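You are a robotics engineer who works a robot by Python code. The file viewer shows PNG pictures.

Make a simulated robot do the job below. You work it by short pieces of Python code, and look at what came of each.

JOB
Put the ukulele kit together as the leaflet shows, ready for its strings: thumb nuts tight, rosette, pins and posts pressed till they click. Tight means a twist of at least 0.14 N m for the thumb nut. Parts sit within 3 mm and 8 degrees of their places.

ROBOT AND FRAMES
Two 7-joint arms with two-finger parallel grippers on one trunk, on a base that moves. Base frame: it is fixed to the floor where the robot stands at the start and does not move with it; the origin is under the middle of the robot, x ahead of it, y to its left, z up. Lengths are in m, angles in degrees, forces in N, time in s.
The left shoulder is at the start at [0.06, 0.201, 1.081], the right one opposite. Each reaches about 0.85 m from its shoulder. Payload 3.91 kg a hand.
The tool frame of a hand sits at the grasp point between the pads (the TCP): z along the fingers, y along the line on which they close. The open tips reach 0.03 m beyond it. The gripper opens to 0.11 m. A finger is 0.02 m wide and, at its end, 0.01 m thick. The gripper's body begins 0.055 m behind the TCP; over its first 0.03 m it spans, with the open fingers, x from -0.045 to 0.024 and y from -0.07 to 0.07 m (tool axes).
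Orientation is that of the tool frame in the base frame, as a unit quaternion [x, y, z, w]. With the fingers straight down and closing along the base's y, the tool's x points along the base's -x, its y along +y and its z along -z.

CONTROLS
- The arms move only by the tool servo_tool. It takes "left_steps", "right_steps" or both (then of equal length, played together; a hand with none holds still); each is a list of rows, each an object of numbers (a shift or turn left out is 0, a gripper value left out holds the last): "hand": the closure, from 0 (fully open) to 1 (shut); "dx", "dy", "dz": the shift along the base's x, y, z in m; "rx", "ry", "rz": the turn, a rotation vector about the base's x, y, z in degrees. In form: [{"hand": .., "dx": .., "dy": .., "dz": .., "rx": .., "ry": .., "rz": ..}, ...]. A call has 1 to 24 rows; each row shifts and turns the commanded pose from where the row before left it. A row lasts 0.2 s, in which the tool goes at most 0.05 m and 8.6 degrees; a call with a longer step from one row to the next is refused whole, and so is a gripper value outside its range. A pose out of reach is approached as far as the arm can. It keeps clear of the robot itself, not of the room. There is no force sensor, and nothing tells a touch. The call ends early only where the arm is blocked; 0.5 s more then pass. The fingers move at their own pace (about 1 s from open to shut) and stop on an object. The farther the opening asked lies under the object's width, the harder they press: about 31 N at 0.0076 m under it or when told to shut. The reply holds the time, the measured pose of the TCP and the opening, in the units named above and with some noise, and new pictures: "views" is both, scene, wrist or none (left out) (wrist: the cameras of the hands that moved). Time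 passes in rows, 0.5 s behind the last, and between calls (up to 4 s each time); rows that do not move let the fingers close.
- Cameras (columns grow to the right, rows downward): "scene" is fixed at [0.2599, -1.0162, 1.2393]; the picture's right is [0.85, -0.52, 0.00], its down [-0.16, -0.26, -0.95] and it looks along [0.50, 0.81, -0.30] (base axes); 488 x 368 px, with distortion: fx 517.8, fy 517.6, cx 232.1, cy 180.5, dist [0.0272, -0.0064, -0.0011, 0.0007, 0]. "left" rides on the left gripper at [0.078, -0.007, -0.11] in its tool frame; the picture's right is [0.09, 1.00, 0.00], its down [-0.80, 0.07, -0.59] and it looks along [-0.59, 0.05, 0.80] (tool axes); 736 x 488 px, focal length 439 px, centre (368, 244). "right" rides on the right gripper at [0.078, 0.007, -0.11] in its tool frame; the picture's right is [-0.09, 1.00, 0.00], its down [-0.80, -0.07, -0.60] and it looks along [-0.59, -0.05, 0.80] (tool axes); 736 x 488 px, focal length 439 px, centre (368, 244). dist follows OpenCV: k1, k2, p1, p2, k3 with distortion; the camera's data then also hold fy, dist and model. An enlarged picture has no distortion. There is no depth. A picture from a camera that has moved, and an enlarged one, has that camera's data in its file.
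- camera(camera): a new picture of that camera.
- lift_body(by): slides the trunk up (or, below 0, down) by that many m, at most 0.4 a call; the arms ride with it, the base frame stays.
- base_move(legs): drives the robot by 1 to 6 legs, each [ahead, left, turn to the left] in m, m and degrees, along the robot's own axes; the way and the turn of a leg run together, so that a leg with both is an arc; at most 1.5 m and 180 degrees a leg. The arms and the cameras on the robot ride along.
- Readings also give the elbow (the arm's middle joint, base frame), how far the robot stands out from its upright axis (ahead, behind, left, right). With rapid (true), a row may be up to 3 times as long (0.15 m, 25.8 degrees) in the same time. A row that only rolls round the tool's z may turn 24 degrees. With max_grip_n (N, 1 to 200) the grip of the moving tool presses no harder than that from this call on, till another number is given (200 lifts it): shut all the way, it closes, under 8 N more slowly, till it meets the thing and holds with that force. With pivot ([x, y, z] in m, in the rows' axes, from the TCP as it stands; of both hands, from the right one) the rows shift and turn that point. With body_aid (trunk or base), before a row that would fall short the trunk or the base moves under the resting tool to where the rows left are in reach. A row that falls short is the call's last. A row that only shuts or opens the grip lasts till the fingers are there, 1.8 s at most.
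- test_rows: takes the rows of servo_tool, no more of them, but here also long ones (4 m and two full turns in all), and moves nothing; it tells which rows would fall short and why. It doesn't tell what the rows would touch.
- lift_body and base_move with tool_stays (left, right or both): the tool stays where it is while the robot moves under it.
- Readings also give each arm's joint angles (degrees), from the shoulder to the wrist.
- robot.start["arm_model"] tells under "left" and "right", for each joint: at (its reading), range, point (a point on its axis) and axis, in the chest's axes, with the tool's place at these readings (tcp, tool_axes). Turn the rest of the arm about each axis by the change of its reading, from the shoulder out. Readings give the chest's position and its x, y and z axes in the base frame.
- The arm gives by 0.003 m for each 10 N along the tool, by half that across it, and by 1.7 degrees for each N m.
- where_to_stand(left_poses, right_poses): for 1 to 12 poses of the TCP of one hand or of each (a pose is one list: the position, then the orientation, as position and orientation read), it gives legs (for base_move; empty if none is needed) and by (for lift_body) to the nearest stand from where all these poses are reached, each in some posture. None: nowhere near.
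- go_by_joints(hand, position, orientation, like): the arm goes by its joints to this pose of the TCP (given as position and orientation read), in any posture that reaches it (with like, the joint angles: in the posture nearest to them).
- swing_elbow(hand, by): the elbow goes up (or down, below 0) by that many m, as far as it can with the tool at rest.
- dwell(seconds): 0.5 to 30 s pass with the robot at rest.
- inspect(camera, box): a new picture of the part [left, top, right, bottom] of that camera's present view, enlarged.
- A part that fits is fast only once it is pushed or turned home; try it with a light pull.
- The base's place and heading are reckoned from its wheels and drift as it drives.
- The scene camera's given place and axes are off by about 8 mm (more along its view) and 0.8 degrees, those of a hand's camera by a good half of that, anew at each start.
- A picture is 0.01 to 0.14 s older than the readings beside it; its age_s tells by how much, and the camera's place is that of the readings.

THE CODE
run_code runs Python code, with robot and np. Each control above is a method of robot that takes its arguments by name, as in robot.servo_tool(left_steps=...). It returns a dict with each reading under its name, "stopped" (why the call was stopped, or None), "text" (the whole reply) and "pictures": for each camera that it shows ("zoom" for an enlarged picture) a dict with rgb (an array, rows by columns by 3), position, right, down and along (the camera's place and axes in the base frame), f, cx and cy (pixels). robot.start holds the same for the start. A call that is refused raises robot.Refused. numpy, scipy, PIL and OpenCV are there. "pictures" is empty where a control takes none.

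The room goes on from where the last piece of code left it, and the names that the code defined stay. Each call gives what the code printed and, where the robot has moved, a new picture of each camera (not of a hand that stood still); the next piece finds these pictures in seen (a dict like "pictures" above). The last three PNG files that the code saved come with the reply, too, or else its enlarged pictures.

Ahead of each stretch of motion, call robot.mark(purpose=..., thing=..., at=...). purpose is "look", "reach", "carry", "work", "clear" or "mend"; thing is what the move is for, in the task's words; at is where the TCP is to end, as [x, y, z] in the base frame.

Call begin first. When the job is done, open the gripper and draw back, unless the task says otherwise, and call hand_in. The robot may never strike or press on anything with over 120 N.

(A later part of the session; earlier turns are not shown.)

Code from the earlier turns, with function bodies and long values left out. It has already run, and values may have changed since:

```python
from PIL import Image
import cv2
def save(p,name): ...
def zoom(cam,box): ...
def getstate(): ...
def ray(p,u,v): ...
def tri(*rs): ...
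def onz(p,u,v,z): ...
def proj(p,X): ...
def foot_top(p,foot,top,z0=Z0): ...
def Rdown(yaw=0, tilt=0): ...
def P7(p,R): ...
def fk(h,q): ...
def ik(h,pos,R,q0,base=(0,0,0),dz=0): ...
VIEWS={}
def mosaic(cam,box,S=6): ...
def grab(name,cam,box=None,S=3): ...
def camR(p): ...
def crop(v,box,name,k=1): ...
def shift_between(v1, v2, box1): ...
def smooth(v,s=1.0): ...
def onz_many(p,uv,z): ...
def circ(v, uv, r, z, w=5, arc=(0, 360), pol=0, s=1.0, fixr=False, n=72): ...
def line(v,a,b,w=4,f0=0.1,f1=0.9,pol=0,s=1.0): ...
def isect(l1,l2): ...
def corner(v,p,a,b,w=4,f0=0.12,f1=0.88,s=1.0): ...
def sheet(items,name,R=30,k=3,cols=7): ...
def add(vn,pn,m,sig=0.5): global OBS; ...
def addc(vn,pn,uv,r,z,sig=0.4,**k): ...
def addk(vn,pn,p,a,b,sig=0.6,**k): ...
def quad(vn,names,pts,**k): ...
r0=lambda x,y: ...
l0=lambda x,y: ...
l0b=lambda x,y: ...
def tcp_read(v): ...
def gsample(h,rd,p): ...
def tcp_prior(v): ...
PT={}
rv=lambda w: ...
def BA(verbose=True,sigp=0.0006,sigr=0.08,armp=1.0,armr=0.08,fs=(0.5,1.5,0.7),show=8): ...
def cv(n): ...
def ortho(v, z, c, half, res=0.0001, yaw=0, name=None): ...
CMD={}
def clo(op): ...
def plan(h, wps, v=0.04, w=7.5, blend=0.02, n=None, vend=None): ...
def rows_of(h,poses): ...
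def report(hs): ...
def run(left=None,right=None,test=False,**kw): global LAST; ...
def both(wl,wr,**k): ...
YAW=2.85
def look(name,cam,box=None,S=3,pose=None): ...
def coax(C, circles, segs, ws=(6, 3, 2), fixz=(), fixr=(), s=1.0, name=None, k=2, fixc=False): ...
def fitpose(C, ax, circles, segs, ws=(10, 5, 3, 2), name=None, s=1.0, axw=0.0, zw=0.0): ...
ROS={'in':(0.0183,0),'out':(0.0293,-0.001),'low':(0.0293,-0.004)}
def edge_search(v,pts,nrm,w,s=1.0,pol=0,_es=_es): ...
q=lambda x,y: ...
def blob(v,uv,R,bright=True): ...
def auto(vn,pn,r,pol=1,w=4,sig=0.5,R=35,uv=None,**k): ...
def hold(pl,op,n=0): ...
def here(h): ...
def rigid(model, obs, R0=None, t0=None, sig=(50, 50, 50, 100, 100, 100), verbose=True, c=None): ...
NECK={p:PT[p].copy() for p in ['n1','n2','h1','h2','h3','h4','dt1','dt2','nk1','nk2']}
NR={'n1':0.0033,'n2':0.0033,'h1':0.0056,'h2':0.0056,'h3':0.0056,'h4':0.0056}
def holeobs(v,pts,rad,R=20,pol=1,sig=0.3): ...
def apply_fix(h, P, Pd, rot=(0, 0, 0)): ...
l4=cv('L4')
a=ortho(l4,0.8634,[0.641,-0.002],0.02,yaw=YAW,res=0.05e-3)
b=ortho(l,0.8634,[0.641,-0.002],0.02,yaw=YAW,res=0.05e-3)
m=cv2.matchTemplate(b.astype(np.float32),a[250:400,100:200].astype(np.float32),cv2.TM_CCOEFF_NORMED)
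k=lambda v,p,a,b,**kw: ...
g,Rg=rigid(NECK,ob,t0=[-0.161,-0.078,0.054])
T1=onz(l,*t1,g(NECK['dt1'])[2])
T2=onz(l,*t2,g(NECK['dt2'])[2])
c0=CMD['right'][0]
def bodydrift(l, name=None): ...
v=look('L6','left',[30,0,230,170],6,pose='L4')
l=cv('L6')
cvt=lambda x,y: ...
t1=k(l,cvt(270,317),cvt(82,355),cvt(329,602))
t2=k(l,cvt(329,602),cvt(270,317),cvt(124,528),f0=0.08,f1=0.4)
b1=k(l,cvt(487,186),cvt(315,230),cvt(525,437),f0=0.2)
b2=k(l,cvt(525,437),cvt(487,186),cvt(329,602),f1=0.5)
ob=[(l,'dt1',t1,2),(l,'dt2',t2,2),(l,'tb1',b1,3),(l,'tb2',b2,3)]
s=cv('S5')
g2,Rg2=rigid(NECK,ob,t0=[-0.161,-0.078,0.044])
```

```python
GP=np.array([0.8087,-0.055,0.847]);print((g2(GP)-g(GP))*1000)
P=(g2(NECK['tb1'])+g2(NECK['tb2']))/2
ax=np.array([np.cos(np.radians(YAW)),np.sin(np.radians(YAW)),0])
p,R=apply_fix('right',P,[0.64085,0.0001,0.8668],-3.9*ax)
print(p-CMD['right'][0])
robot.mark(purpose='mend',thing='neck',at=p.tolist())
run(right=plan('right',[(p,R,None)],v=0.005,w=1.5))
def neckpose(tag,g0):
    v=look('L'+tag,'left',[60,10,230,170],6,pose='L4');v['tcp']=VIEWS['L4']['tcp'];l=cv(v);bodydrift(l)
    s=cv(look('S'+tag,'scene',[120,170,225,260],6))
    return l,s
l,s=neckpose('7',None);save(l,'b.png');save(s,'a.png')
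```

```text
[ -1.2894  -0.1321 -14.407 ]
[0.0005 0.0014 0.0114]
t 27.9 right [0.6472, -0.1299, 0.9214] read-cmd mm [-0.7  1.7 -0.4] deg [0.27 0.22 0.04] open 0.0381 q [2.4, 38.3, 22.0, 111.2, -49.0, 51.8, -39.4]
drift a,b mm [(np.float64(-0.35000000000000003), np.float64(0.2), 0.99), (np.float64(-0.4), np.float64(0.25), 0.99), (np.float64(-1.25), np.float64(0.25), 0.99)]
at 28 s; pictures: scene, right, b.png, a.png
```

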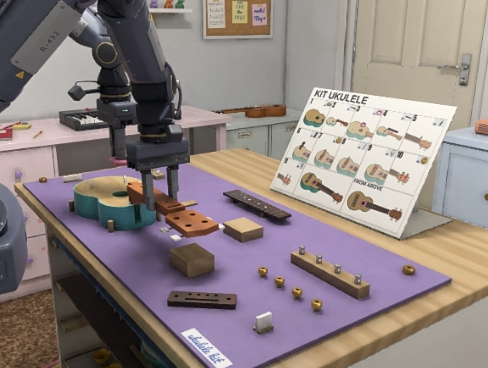

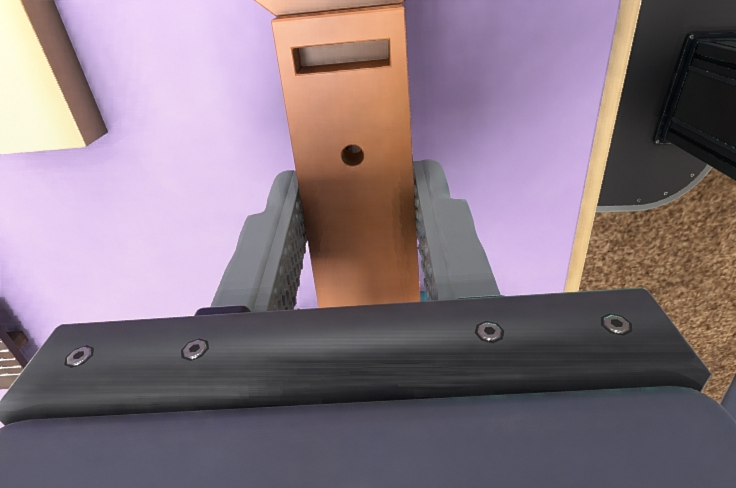

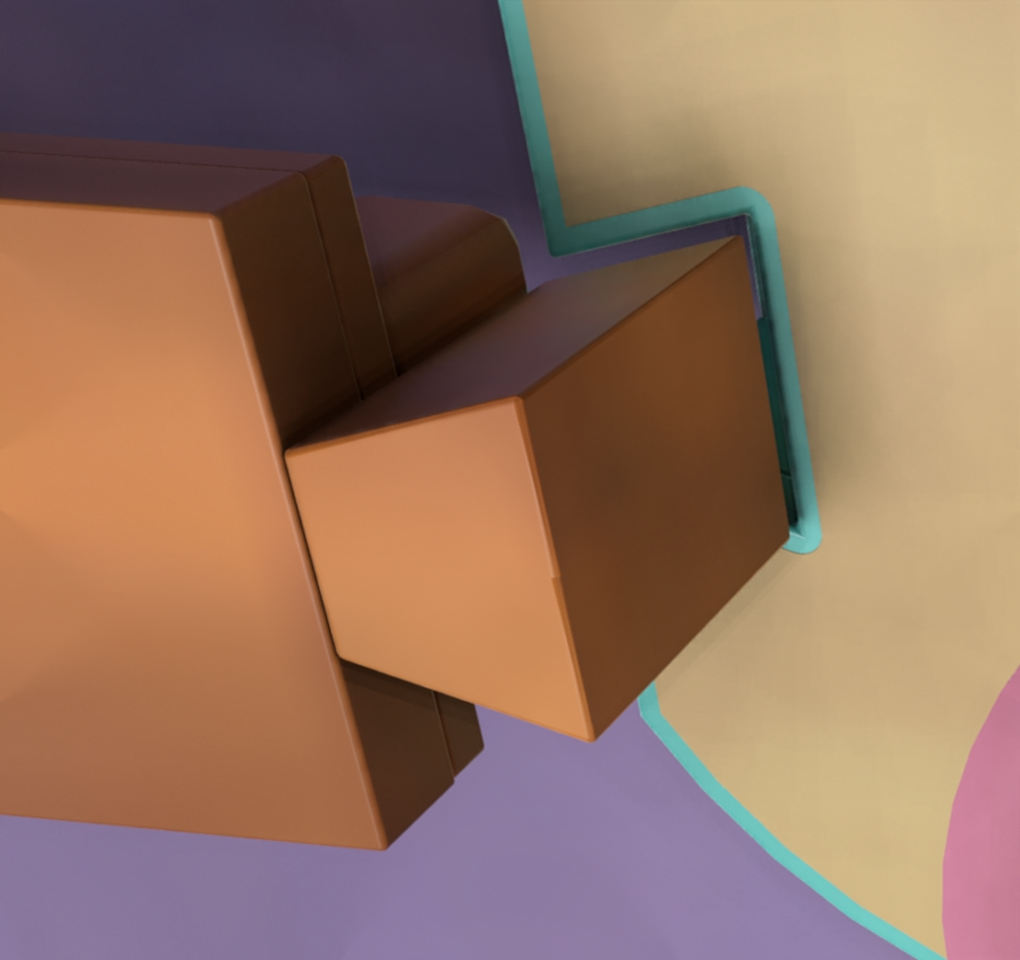

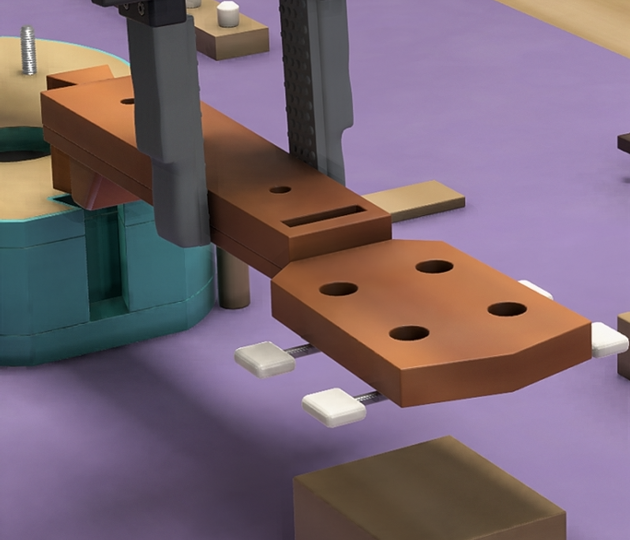

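```python
A_=np.array([np.cos(np.radians(YAW)),np.sin(np.radians(YAW)),0]);B_=np.array([-A_[1],A_[0],0])
l['position']=l['position']+0.00037*A_-0.00022*B_;bodydrift(l)
t1=k(l,(522,397),(286,451),(593,741));t2=k(l,(593,741),(522,397),(338,657),f0=0.08,f1=0.4)
b1=k(l,(741,235),(530,291),(790,537),f0=0.2);b2=k(l,(790,537),(741,235),(593,741),f1=0.5)
ob=[(l,'dt1',t1,2),(l,'dt2',t2,2),(l,'tb1',b1,3),(l,'tb2',b2,3)]
for n,uv in zip(['n2','h1','h2','h3','h4'],[(280,189),(338,289),(434,266),(409,333),(507,309)]): ob.append((s,n,circ(s,uv,NR[n],NECK[n][2]+0.052,w=3,pol=1)['uv'],0.4))
ob.append((s,'dt1',np.array([47,75]),1));ob.append((s,'nk1',np.array([41,91]),1))
g3,Rg3=rigid(NECK,ob,t0=[-0.161,-0.078,0.052])
P=(g3(NECK['tb1'])+g3(NECK['tb2']))/2;print(P)
SB=np.array([0.6409,0.0003,0.8634])
Pb=(onz(l,*b1,P[2])+onz(l,*b2,P[2]))/2
print('a,b,z mm',(P-SB)@A_*1000,(P-SB)@B_*1000,(P-SB)[2]*1000,(Pb-SB)@A_*1000,(Pb-SB)@B_*1000)
a=ortho(l,0.8634,SB-0.008*B_,0.016,yaw=YAW,res=0.04e-3);b=ortho(l,P[2],SB-0.008*B_,0.016,yaw=YAW,res=0.04e-3)
Image.fromarray(np.hstack([a,b,(a/2+b/2).astype(np.uint8)])).resize((1800,600)).save('a.png')
# slot edges from L4
l4=cv('L4');P4=lambda x,y:proj(l4,SB+x*1e-3*A_+y*1e-3*B_)
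for nm,p0,p1 in [('back',(-4,0),(12,0)),('near',(-12.5,0),(-7.9,-16.2)),('far',(12.5,0),(7.9,-16.2)),('front',(-25,-16.2),(-9,-16.2))]:
    e=line(l4,P4(*p0),P4(*p1),w=4);print(nm,[(((onz(l4,*q_,0.8634)-SB)@np.array([A_,B_]).T)*1000).round(2) for q_ in e[:2]])
```

```text
drift a,b mm [(np.float64(0.0), np.float64(0.0), 0.99), (np.float64(0.0), np.float64(0.05), 0.99), (np.float64(-0.9), np.float64(0.0), 0.99)]
shift mm [-161.15  -76.8    52.76] rot deg [ 0.09  0.01 -0.03] sd [0.05 0.1  0.09 0.93 2.72 0.62] [('dt1', [-1.2, 1.4]), ('dt2', [-0.4, 0.6]), ('tb1', [0.5, -1.2]), ('tb2', [2.3, 1.4]), ('n2', [0.1, 0.1]), ('h1', [-0.0, -0.1]), ('h2', [0.0, 0.1]), ('h3', [-0.0, -0.1]), ('h4', [0.0, -0.0]), ('dt1', [-0.9, 0.9]), ('nk1', [-1.7, 0.8])]
[0.6409 0.001  0.8667]
a,b,z mm 0.005528715875791405 0.6542813251051196 3.2963307622264626 -0.002313725072416983 0.5428330607144772
back [array([-4.04,  0.15]), array([11.96,  0.15])]
near [array([-12.56,  -0.  ]), array([ -7.74, -16.2 ])]
far [array([12.44,  0.03]), array([  7.65, -16.07])]
front [array([-25.01, -16.16]), array([ -9.01, -16.17])]
at 28 s; pictures: a.png
```

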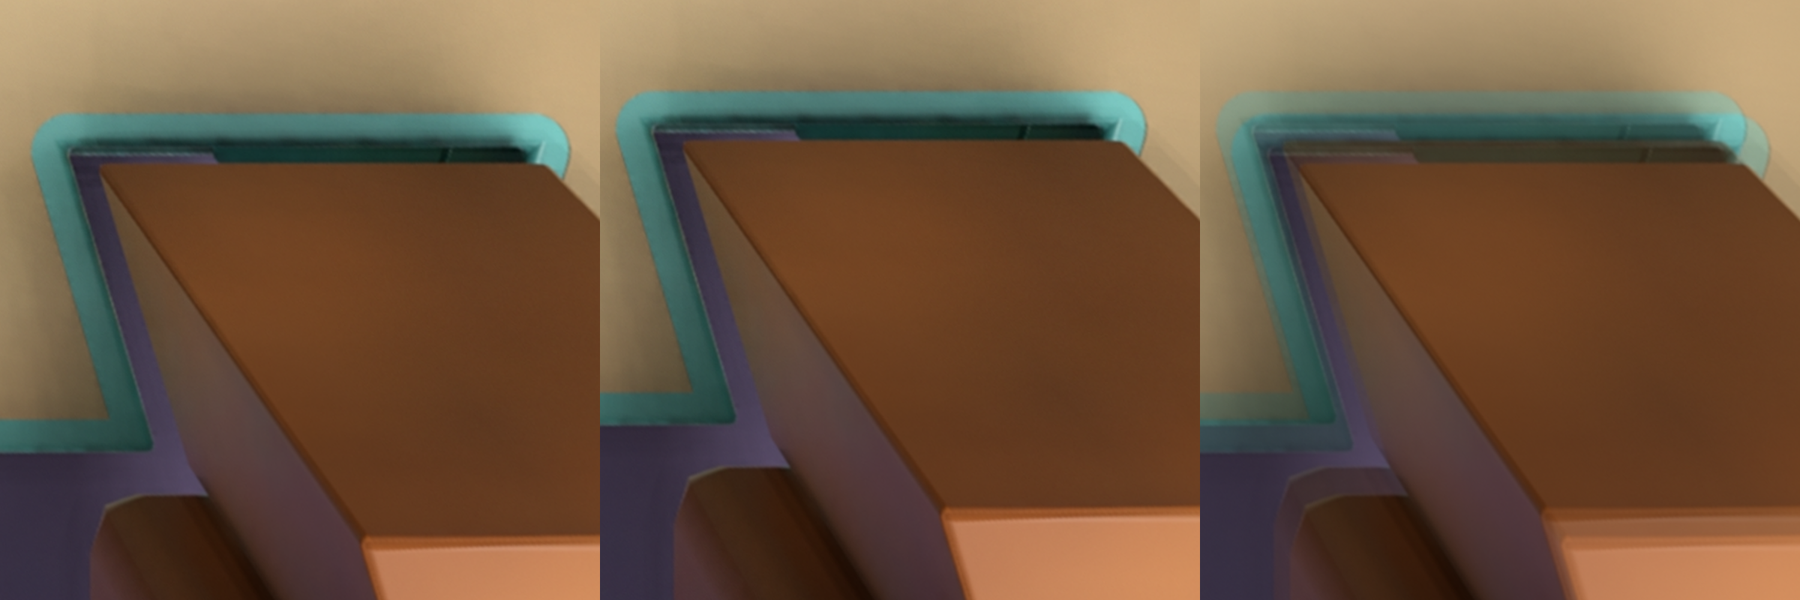

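```python
c0=CMD['right'][0]
robot.mark(purpose='carry',thing='neck',at=(c0-0.00105*B_+[0,0,-0.0458]).tolist())
run(right=plan('right',[(c0-0.00105*B_+[0,0,-0.0023],None,None)],v=0.002))
def drift(l,boxes=[(500,690,560,780),(1350,960,1500,1060)]):
    a=ortho(cv('L4'),0.8634,[0.641,-0.002],0.04,yaw=YAW,res=0.05e-3).astype(np.float32);b=ortho(l,0.8634,[0.641,-0.002],0.04,yaw=YAW,res=0.05e-3).astype(np.float32);out=[]
    for (x0,y0,x1,y1) in boxes:
        m=cv2.matchTemplate(b[y0-40:y1+40,x0-40:x1+40,0]-b[y0-40:y1+40,x0-40:x1+40,2],a[y0:y1,x0:x1,0]-a[y0:y1,x0:x1,2],cv2.TM_CCOEFF_NORMED);y,x=np.unravel_index(m.argmax(),m.shape);out.append(((x-40)*0.05,-(y-40)*0.05))
    d=np.mean(out,0);print('drift',np.array(out).ravel());l['position']=l['position']-d[0]*1e-3*A_-d[1]*1e-3*B_
def neckmeas(tag,gp,bottom=True):
    v=look('L'+tag,'left',[60,10,230,170],6,pose='L4');v['tcp']=VIEWS['L4']['tcp'];l=cv(v);drift(l)
    s=cv(look('S'+tag,'scene',[120,170,225,270],6))
    pr=lambda n:proj(l,gp(NECK[n]))
    NECK['r1']=(NECK['dt1']+NECK['dt2'])/2-0.016*B_-0.0073*A_;NECK['r2']=NECK['r1']+0.0146*A_;NECK['rb1']=NECK['r1']-[0,0,0.0425]
    ob=[(l,'dt1',k(l,pr('dt1'),pr('r1'),pr('dt2'),w=12,f1=0.45),2),(l,'dt2',k(l,pr('dt2'),pr('dt1'),pr('r2'),w=12,f0=0.1,f1=0.4),2)]
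    if bottom: ob+=[(l,'tb1',k(l,pr('tb1'),pr('rb1'),pr('tb2'),w=7,f0=0.2),3),(l,'tb2',k(l,pr('tb2'),pr('tb1'),pr('dt2'),w=7,f1=0.5),3)]
    for n in ['n2','h1','h2','h3','h4']:
        X=gp(NECK[n]);ob.append((s,n,circ(s,proj(s,X),NR[n],X[2],w=5,pol=1)['uv'],0.4))
    g,R=rigid(NECK,ob,t0=gp(NECK['n2'])-NECK['n2'])
    P=(g(NECK['tb1'])+g(NECK['tb2']))/2;print('a,b,z mm',((P-SB)@np.array([A_,B_,[0,0,1]]).T*1000).round(2))
    ortho(l,0.8634,SB-0.008*B_,0.018,yaw=YAW,res=0.05e-3,name='a.png');save(s,'b.png')
    return g
g4=neckmeas('8',lambda X:g3(X)-0.00105*B_+[0,0,-0.0023])
```

```text
t 28.9 right [0.6476, -0.1309, 0.9184] read-cmd mm [-0.3  1.7 -1.1] deg [0.35 0.31 0.03] open 0.0381 q [2.5, 38.7, 21.7, 111.1, -49.3, 51.4, -39.2]
drift [-0.35  0.2  -0.3   0.3 ]
shift mm [-160.84  -77.24   50.34] rot deg [0.17 0.3  0.06] sd [0.05 0.14 0.11 1.36 2.81 0.82] [('dt1', [0.0, -3.0]), ('dt2', [0.1, 0.3]), ('tb1', [-0.1, 9.6]), ('tb2', [-0.3, -3.2]), ('n2', [0.0, -0.2]), ('h1', [-0.0, -0.3]), ('h2', [-0.0, 0.5]), ('h3', [0.0, -0.3]), ('h4', [0.0, 0.3])]
a,b,z mm [-0.04  0.25  1.12]
at 29 s; pictures: scene, a.png, b.png
```

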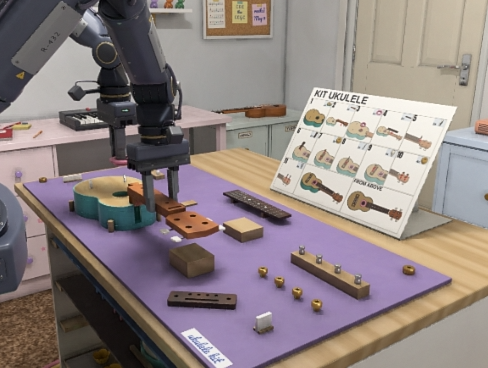

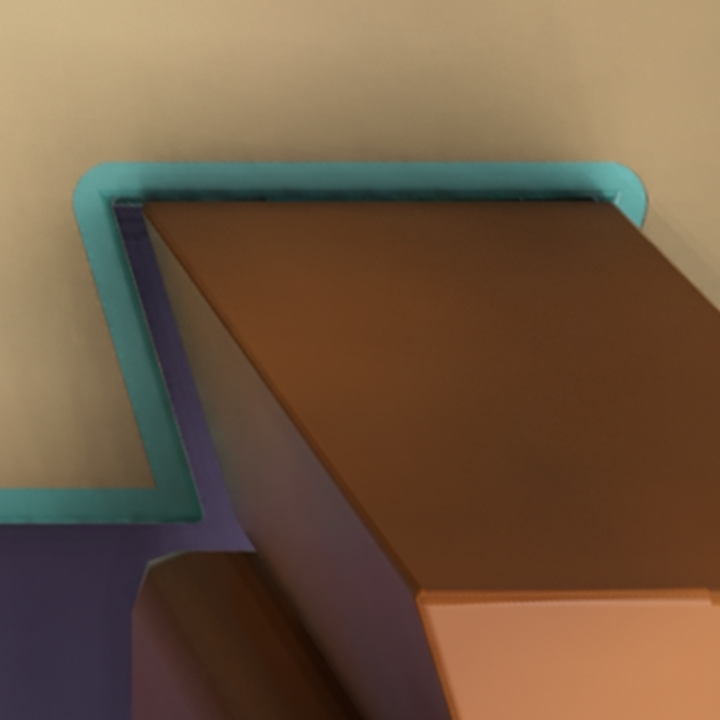

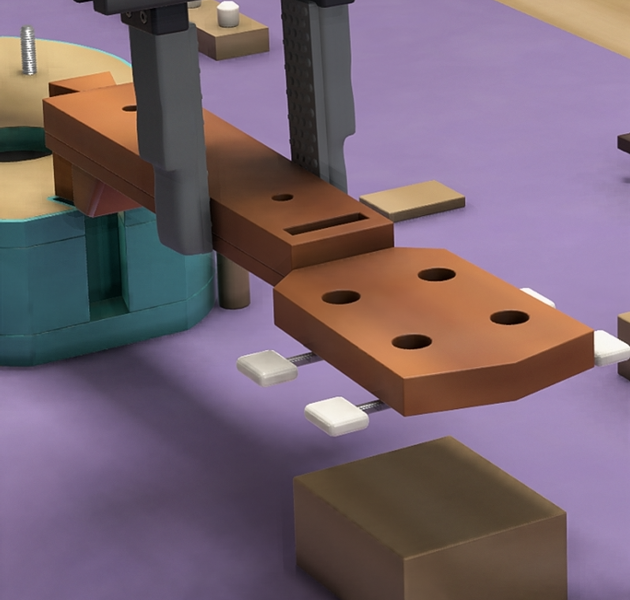

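```python
c0=CMD['right'][0];d=-0.0008*B_-0.0005*A_
run(right=[(c0+d,CMD['right'][1],1.0),(c0+d+[0,0,-0.0008],CMD['right'][1],1.0),(c0+d+[0,0,-0.0022],CMD['right'][1],1.0)])
g5=neckmeas('9',lambda X:g4(X)+d+0.0005*A_+[0,0,-0.002],bottom=False)
```

```text
t 29.9 right [0.6476, -0.1319, 0.917] read-cmd mm [ 0.1  1.6 -0.3] deg [0.27 0.22 0.04] open 0.0381 q [2.5, 38.8, 21.5, 111.4, -49.6, 51.0, -39.1]
drift [-0.35  0.2  -0.4   0.25]
shift mm [-161.54  -78.23   47.55] rot deg [ 0.17 -0.02 -0.  ] sd [0.06 0.16 0.07 1.51 3.75 0.95] [('dt1', [0.3, -1.7]), ('dt2', [-0.1, 1.5]), ('n2', [0.2, -0.1]), ('h1', [-0.0, -0.0]), ('h2', [0.0, 0.2]), ('h3', [-0.1, -0.0]), ('h4', [-0.0, -0.1])]
a,b,z mm [-0.47 -0.69 -1.61]
at 30 s; pictures: scene, a.png, b.png
```

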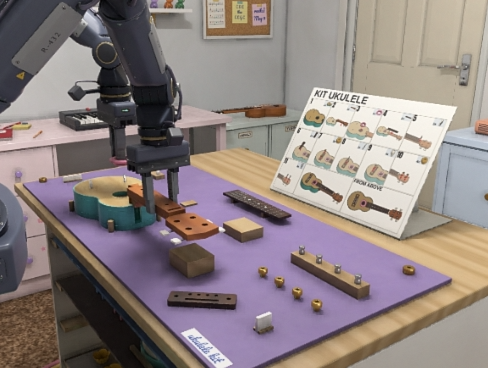

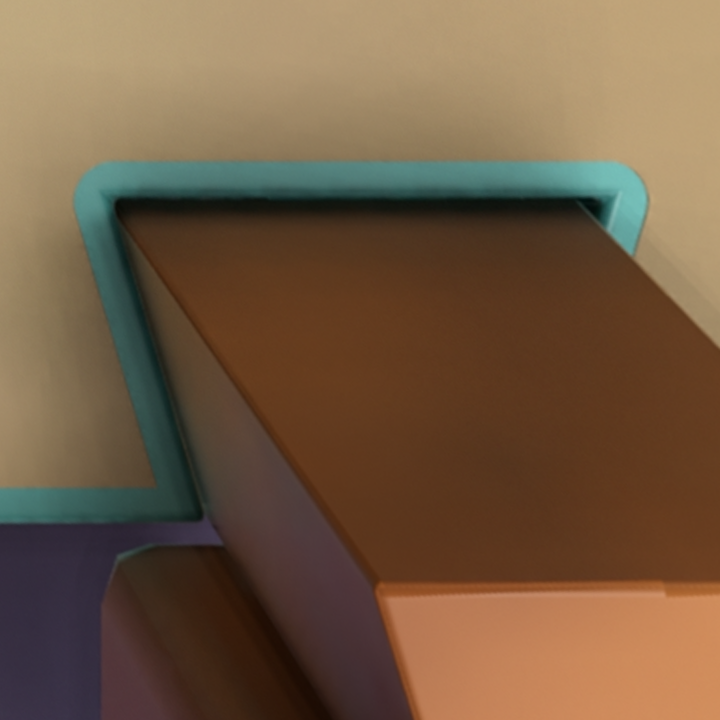

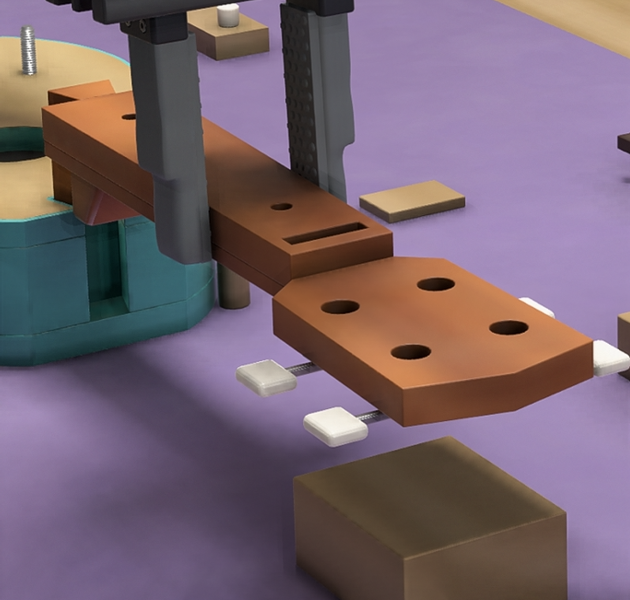

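```python
c0=CMD['right'][0];d=0.0003*A_
run(right=plan('right',[(c0+d+[0,0,-0.003],None,None),(c0+d+[0,0,-0.021],None,None)],v=0.005,blend=0))
g6=neckmeas('10',lambda X:g5(X)+d+[0,0,-0.021],bottom=False)
print((g6(GP)-g5(GP))*1000)
```

```text
t 31.7 right [0.6463, -0.1318, 0.8955] read-cmd mm [-1.5  1.6 -0.8] deg [ 0.43  0.22 -0.21] open 0.0381 q [3.2, 41.8, 20.8, 111.9, -53.1, 48.5, -36.2]
drift [-0.35  0.1  -0.35  0.15]
shift mm [-161.92  -78.4    26.71] rot deg [ 0.23 -0.07 -0.24] sd [0.06 0.16 0.08 1.56 3.83 0.93] [('dt1', [0.4, -4.2]), ('dt2', [0.2, 3.6]), ('n2', [0.5, -0.0]), ('h1', [-0.1, -0.1]), ('h2', [0.1, 0.1]), ('h3', [-0.2, -0.0]), ('h4', [-0.1, 0.0])]
a,b,z mm [ -0.16  -0.8  -22.28]
[ -0.2647  -0.1579 -20.8026]
at 32 s; pictures: scene, right, a.png, b.png
```

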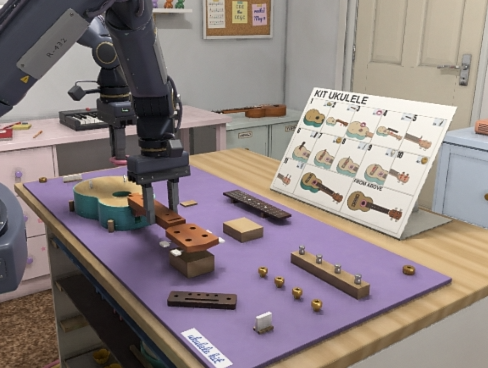

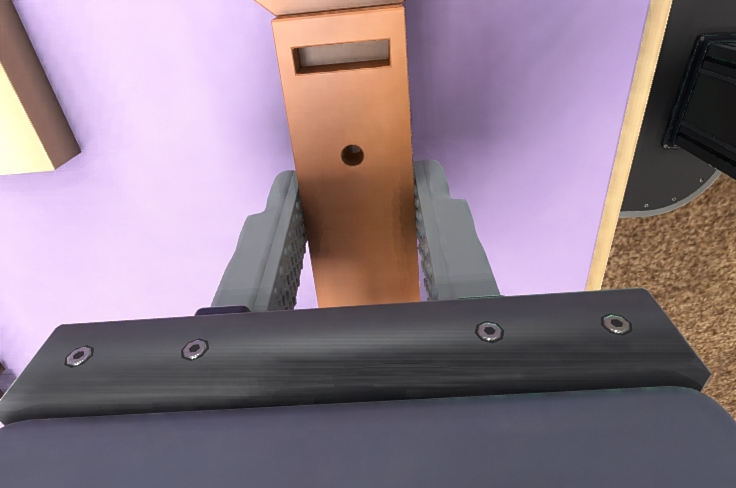

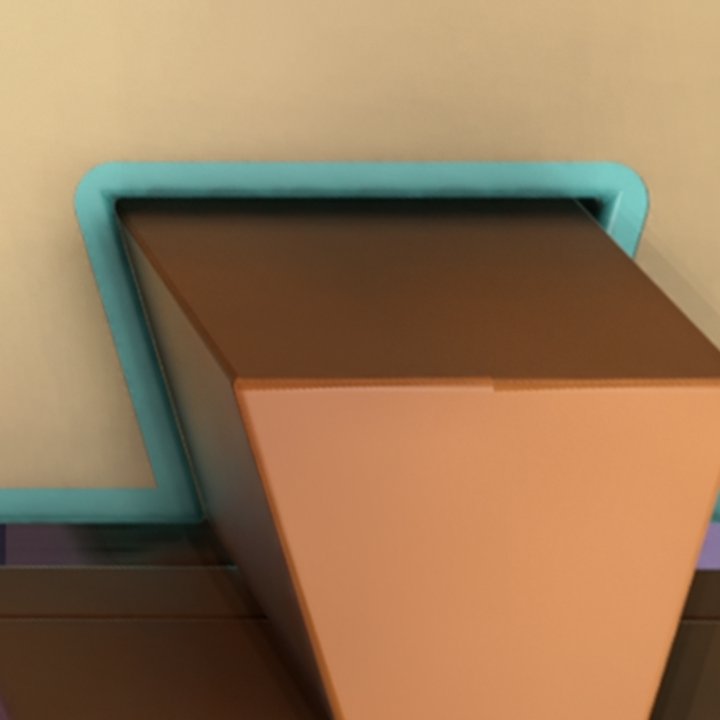

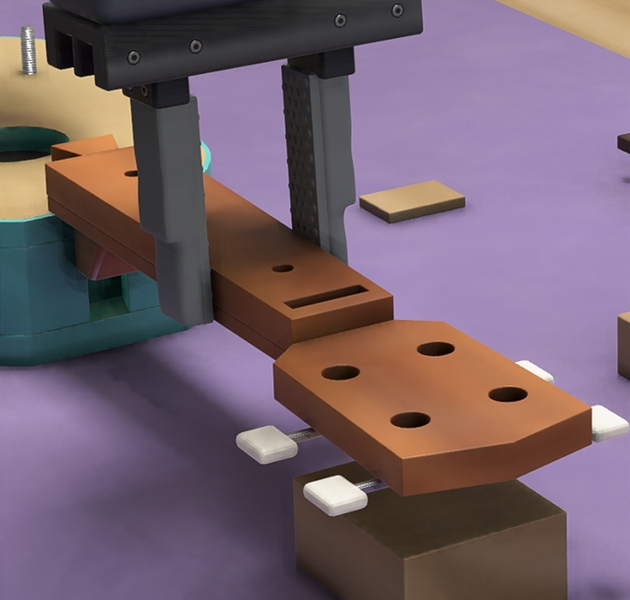

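```python
c0=CMD['right'][0];d=0.0005*A_
run(right=plan('right',[(c0+d+[0,0,-0.0228],None,None)],v=0.005,blend=0))
g7=neckmeas('11',lambda X:g6(X)+d+[0,0,-0.0202],bottom=False)
print((g7(GP)-g6(GP))*1000,g7(NECK['dt1']),g7(NECK['n2']),g7(NECK['h4']))
v=look('S11b','scene',[110,195,225,285],6);save(v,'b.png')
```

```text
t 33.2 right [0.649, -0.1346, 0.8745] read-cmd mm [ 0.7 -1.2  1. ] deg [0.27 0.07 0.37] open 0.0381 q [2.8, 44.7, 18.9, 111.6, -55.7, 46.2, -34.6]
drift [0.15 0.3  0.05 0.4 ]
shift mm [-160.77  -78.06    6.85] rot deg [0.01 0.07 0.1 ] sd [0.06 0.16 0.08 1.6  3.9  0.92] [('dt1', [8.0, 2.3]), ('dt2', [-8.2, -3.9]), ('n2', [0.1, -0.4]), ('h1', [0.1, -0.1]), ('h2', [-0.1, 0.1]), ('h3', [0.1, 0.0]), ('h4', [-0.0, 0.2])]
a,b,z mm [ -0.06  -0.66 -42.73]
[  0.9731   0.3075 -19.9641] [ 0.6291 -0.0011  0.8632] [ 0.6491 -0.1539  0.8632] [ 0.6711 -0.2629  0.8551]
at 33 s; pictures: scene, right, a.png, b.png
```

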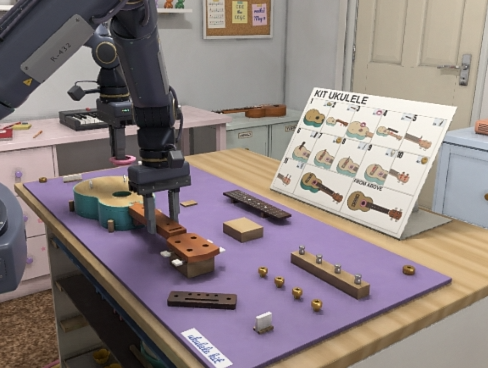

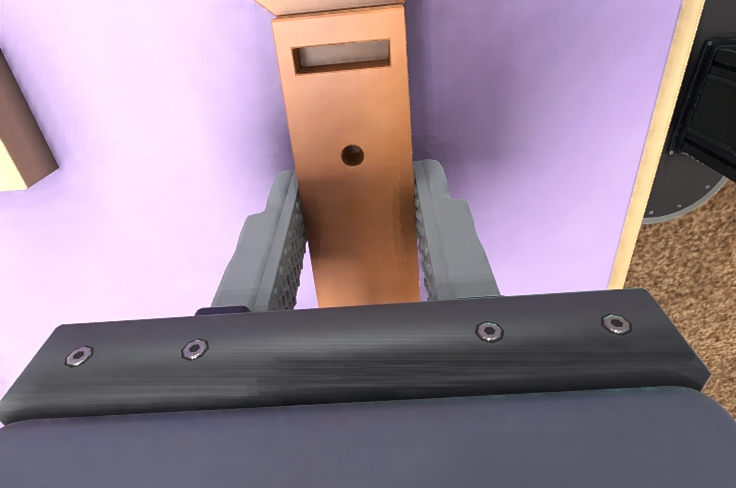

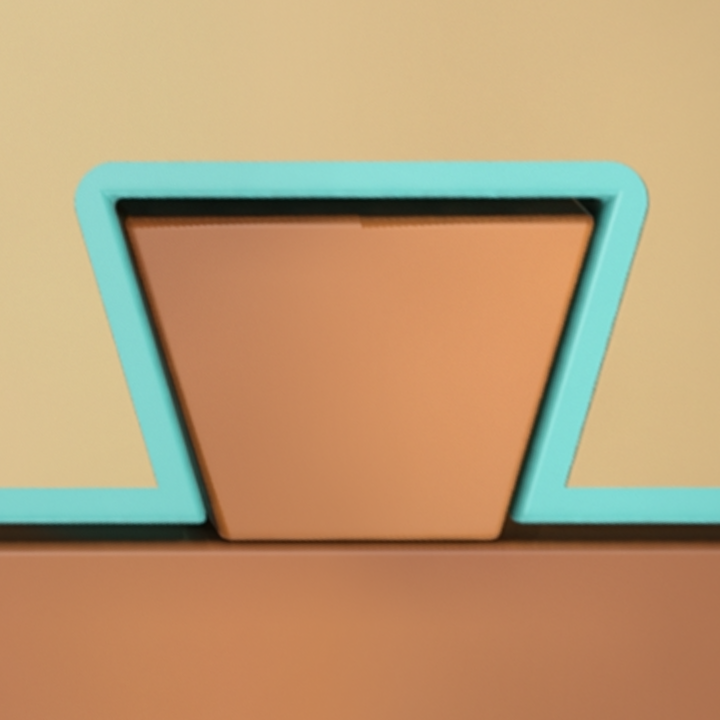

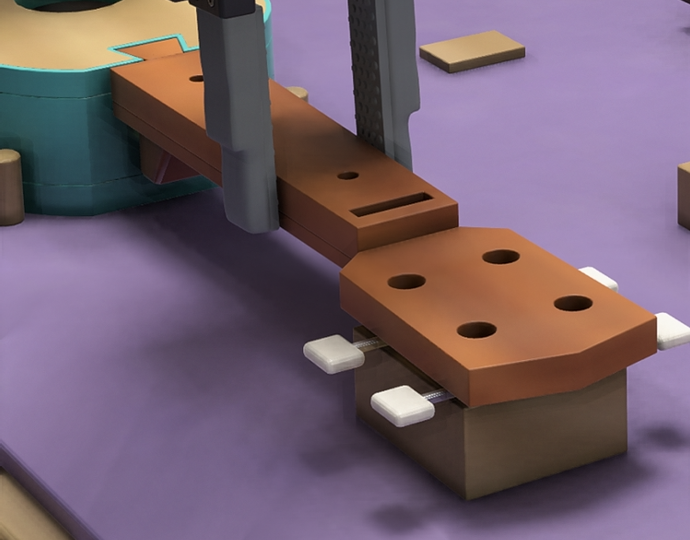

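```python
print([(p,PT[p]) for p in ['d1','d2','d3','d4','f1','f2']])
dd=PT['d1']-PT['d4'];fy=np.degrees(np.arctan2(-dd[0],dd[1]));print('fret yaw',fy)
FG=PT['d2']+(PT['d3']-PT['d2'])*0.62;print(FG)
c0=CMD['right'][0]
hov=np.array([FG[0],FG[1],0.890])
def rel(h,op): return [(CMD[h][0],CMD[h][1],clo(op))]
pl0=[(c0+[0,0,0.0025],CMD['right'][1],clo(0.062))]+[(c0+[0,0,0.0025],CMD['right'][1],clo(0.062))]*2
old=CMD['right'];CMD['right']=list(pl0[-1])
pl=plan('right',[(c0+[0,0,0.05],None,None),(hov+[-0.03,-0.005,0.03],Rdown(90+fy),None),(hov,None,None)],blend=0.025)
pl2=plan('right',[(c0+[0,0,0.05],None,None),(hov+[-0.03,-0.005,0.03],Rdown(90+fy),None),(hov-[0,0,0.04],None,None)],blend=0.025)
CMD['right']=old
run(right=pl2,test=True)
```

```text
[('d1', array([ 0.9168, -0.0134,  0.8288])), ('d2', array([ 0.9178, -0.0337,  0.8288])), ('d3', array([ 0.9195, -0.0688,  0.8288])), ('d4', array([ 0.9208, -0.0959,  0.8288])), ('f1', array([0.8908, 0.0459, 0.8286])), ('f2', array([0.9361, 0.0477, 0.8285]))]
fret yaw 2.807590258440071
[ 0.9188 -0.0555  0.8288]
11 every row is in reach
at 33 s; pictures: scene
```

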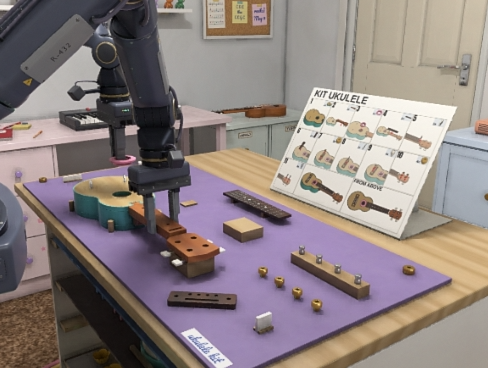

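```python
robot.mark(purpose='clear',thing='neck',at=(c0+[0,0,0.05]).tolist())
run(right=pl0+pl[:3]) if False else None
robot.mark(purpose='reach',thing='fretboard',at=[FG[0],FG[1],0.852])
run(right=pl0+pl)
v=look('R12','right',[230,0,520,320],4);save(v,'a.png')
v=look('S12','scene',[85,160,300,285],6);save(v,'b.png')
v=look('L12','left',[0,0,560,240],3);save(v,'c.png')
```

```text
t 37.2 right [0.9182, -0.0565, 0.8871] read-cmd mm [-0.6 -1.  -2.9] deg [ 0.08 -0.08 -0.05] open 0.0622 q [-9.5, 86.6, 23.1, 16.4, -42.9, 84.1, -74.1]
at 37 s; pictures: scene, right, a.png, b.png, c.png
```

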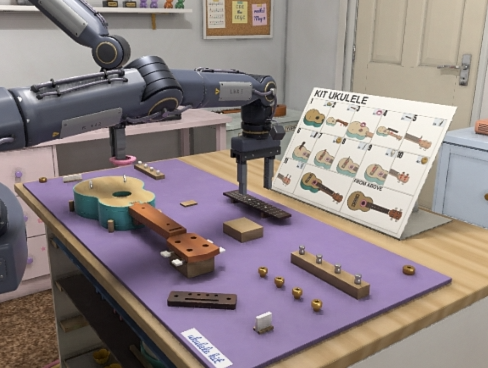

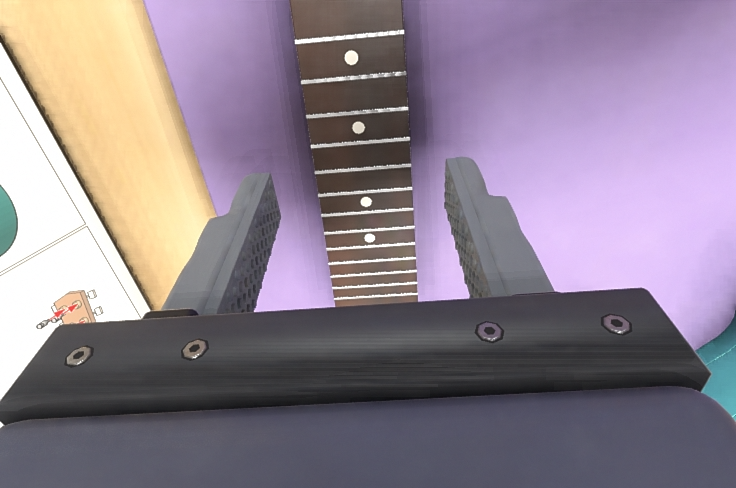

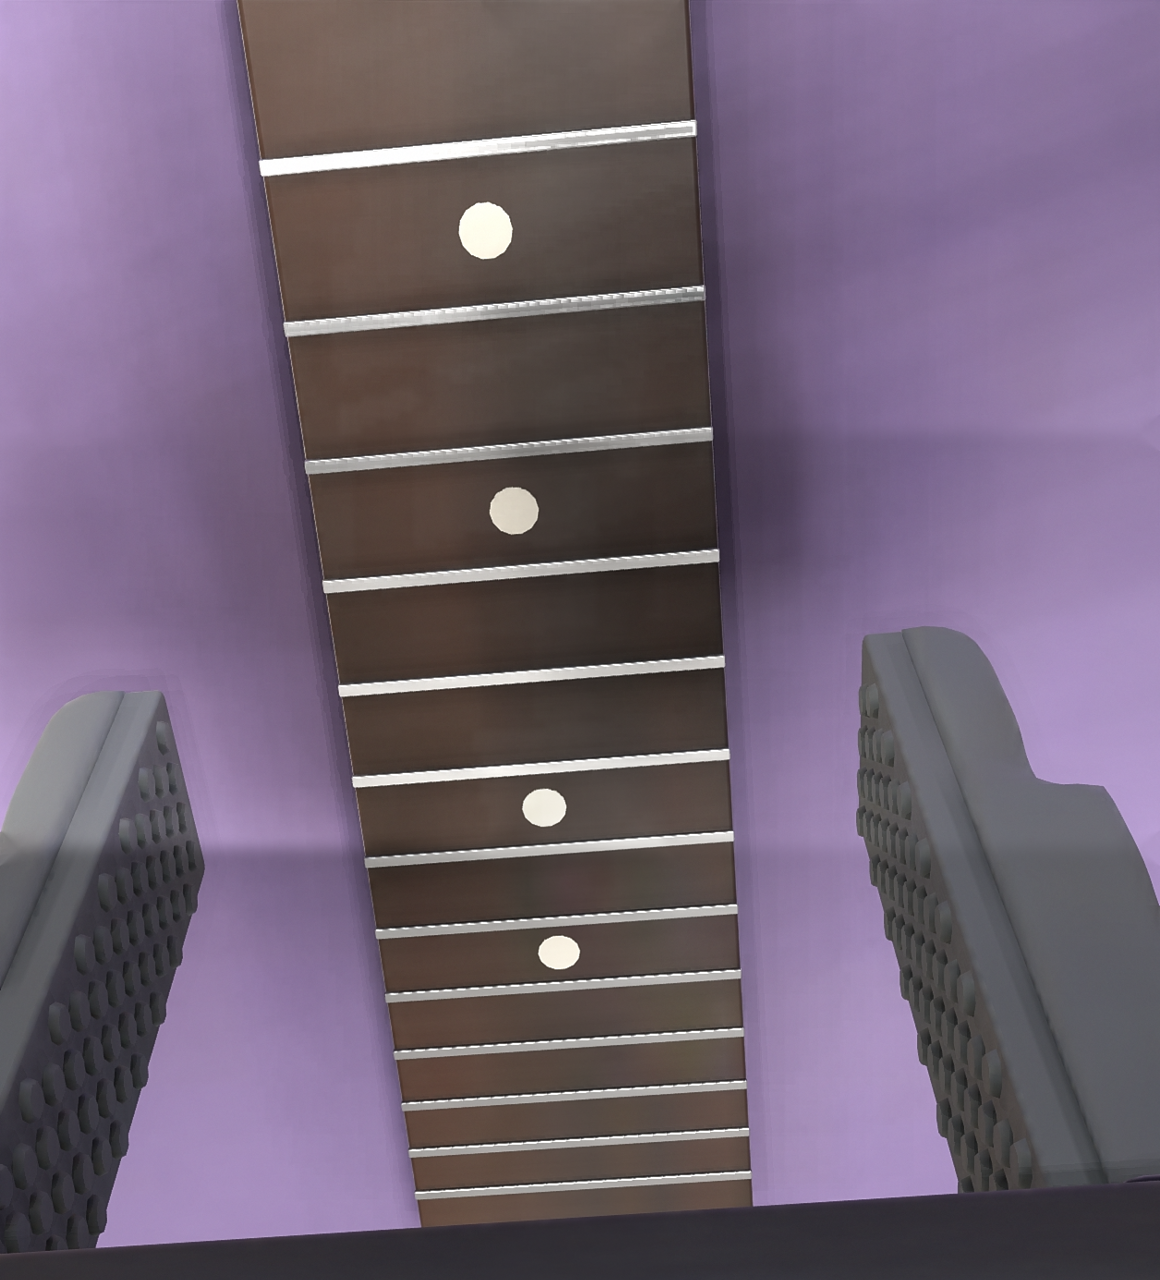

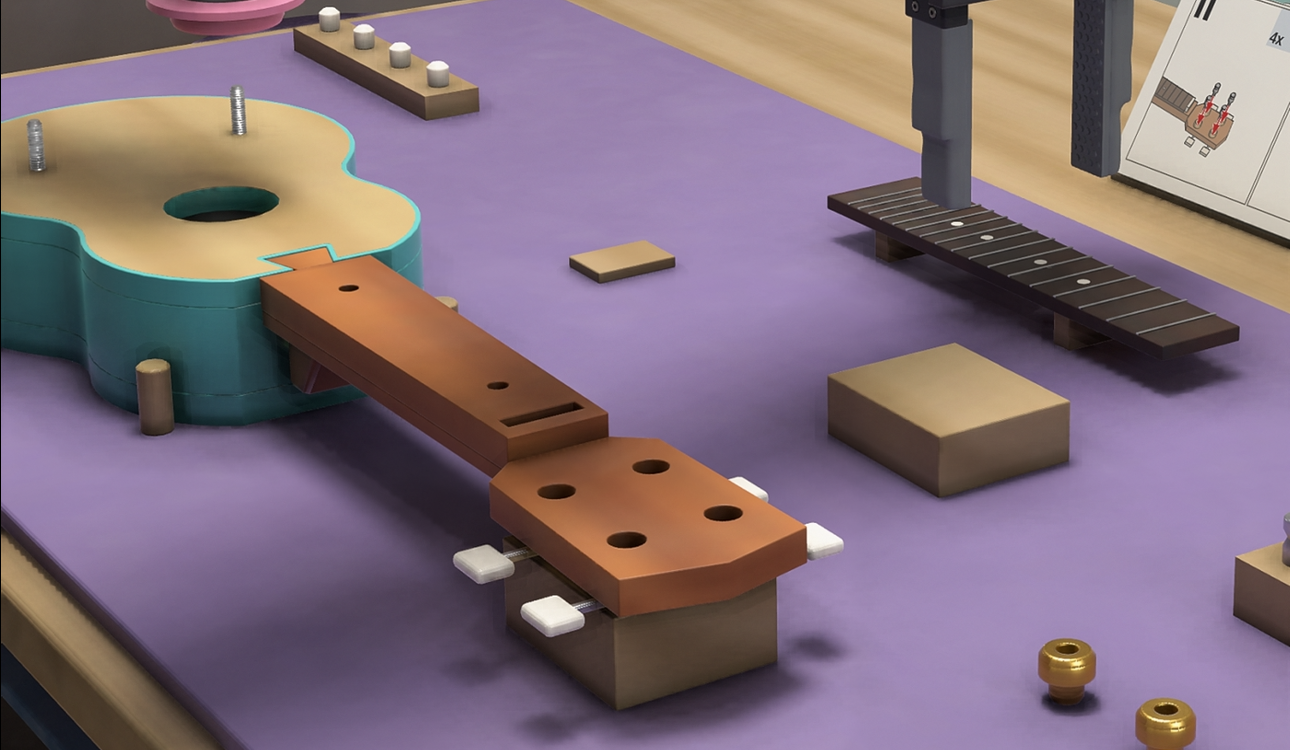

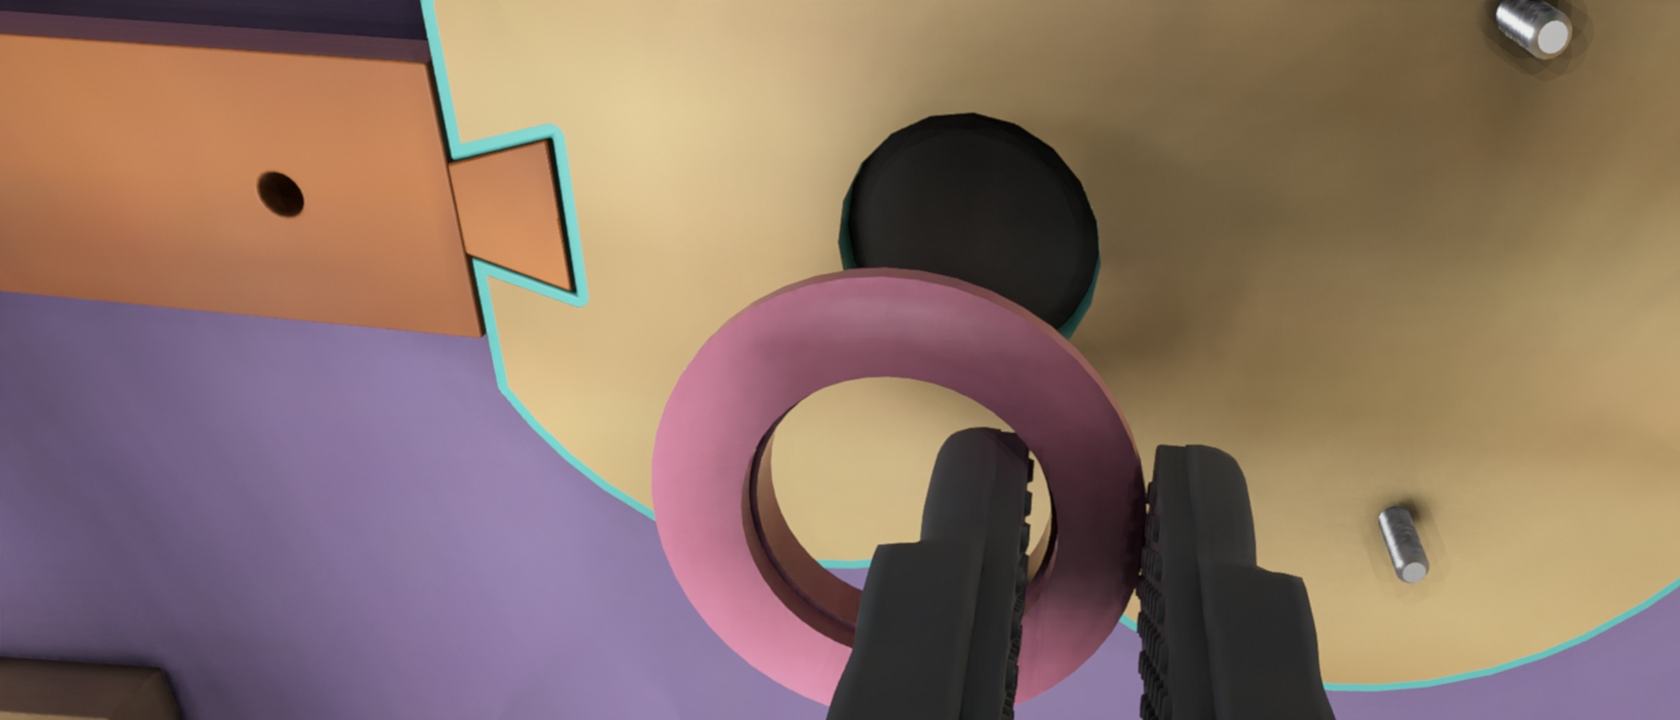

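```python
auto('L12','st1',0.002,pol=-1,uv=(1553,37),w=3);auto('L12','st2',0.002,pol=-1,uv=(1414,571),w=3);auto('L12','sh',0.0212,arc=(100,250),w=6,sig=1.0,fixr=True,R=0)
add('L12','bd1',(551,138),1.5);add('L12','bd2',(575,293),1.5)
for p in ['d1','d2','d3','d4']: auto('R12',p,0.0025,pol=-1,R=45)
PT['N1']=g7(NECK['n1']);auto('L12','N1',0.0034,uv=(280,194));auto('S12','N1',0.0033,uv=(348,288),w=3)
addk('R12','F+-',(162,690),(205,866),(125,691),f0=0.25);addk('R12','F++',(864,635),(856,830),(903,631),f0=0.25)
ITEMS=[]
sd=BA(sigp=0.0008,show=3)
s=cv(look('S12r','scene',[100,135,150,175],6));l=cv('L12');print(l['tcp'][0],CMD['left'][0])
C0=l['tcp'][0]+np.array([0.0018,-0.022,-0.0245])
Cr,nr_=fitpose(C0,[0,0,1],ROS,[(l,'in',120,250,1),(l,'out',-130,-40,0),(l,'out',120,230,0),(s,'low',170,310,0),(s,'out',-60,10,0),(s,'out',110,170,0)],ws=(6,4,2),name='a.png')
crop(s,[0,0,300,240],'b.png',4)
```

```text
d mm [ 0.32 -0.06  0.  ] L12 st1 d=4.00 rms 0.10 [0.5921 0.1434 0.883 ]
   d mm [ 0.15 -0.09  0.  ] L12 st2 d=3.94 rms 0.10 [0.6758 0.1476 0.8829]
   d mm [0.4  0.13 0.  ] L12 sh d=42.40 rms 0.35 [0.6377 0.0658 0.8637]
   d mm [-1.24  0.31  0.  ] R12 d1 d=5.00 rms 0.09 [ 0.9155 -0.0131  0.8288]
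   d mm [-1.24  0.25  0.  ] R12 d2 d=5.00 rms 0.10 [ 0.9165 -0.0334  0.8288]
   d mm [-1.24  0.18  0.  ] R12 d3 d=4.99 rms 0.14 [ 0.9182 -0.0686  0.8288]
   d mm [-1.26  0.14  0.  ] R12 d4 d=4.97 rms 0.15 [ 0.9196 -0.0957  0.8288]
   d mm [0.1  0.02 0.  ] L12 N1 d=6.92 rms 0.07 [ 0.6434 -0.0441  0.8632]
   d mm [-0.19 -0.11  0.  ] S12 N1 d=6.74 rms 0.09 [ 0.6431 -0.0442  0.8632]
chi2 44.2 185 it 3
scene [ 5.26  8.71 -1.98  5.78 -5.37 -6.63] [1.4 1.8 1.5 0.9 1.2 1.1]
left [ -3.33   2.75  -2.9    0.99 -10.73   0.74] [0.4 0.4 0.8 2.2 2.2 1.5]
right [ 2.26  2.91 -5.68 -2.75  3.29 -3.46] [0.3 0.3 0.8 1.5 1.6 1.2]
odo/finger [-1.56  0.71  1.6  -0.36  0.54  0.25] [0.9 1.2 1.4 0.1 0.1 0.7]
armL [ 0.21 -0.14 -0.02 -0.12 -0.29 -0.14] [0.8 0.8 0.8 1.3 1.4 1.2]
armR [-0.3   0.    0.05 -0.28 -0.31  0.09] [0.8 0.8 0.8 1.2 1.2 1.2]
R3 [-0.42  0.12  0.07 -0.1   0.02  0.24]
L12 [-0.24 -0.13  0.32  0.08  0.04 -0.12]
R12 [ 0.73 -0.19 -0.18 -0.11 -0.13  0.04]
[('m1', 'bd2', [-0.2, -2.0]), ('m1', 'bc1', [-0.2, -1.8]), ('m1', 'bd1', [-1.1, -1.2]), ('R12', 'F++', [2.7, -0.5])]
[0.6428 0.0863 0.969 ] [0.645 0.085 0.97 ]
pose [0.6435 0.0652 0.9461] tilt deg [-0.32 -0.13] [0.89, 0.48, 0.54, 0.53, 0.23, 0.81]
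at 37 s; pictures: a.png, b.png
```

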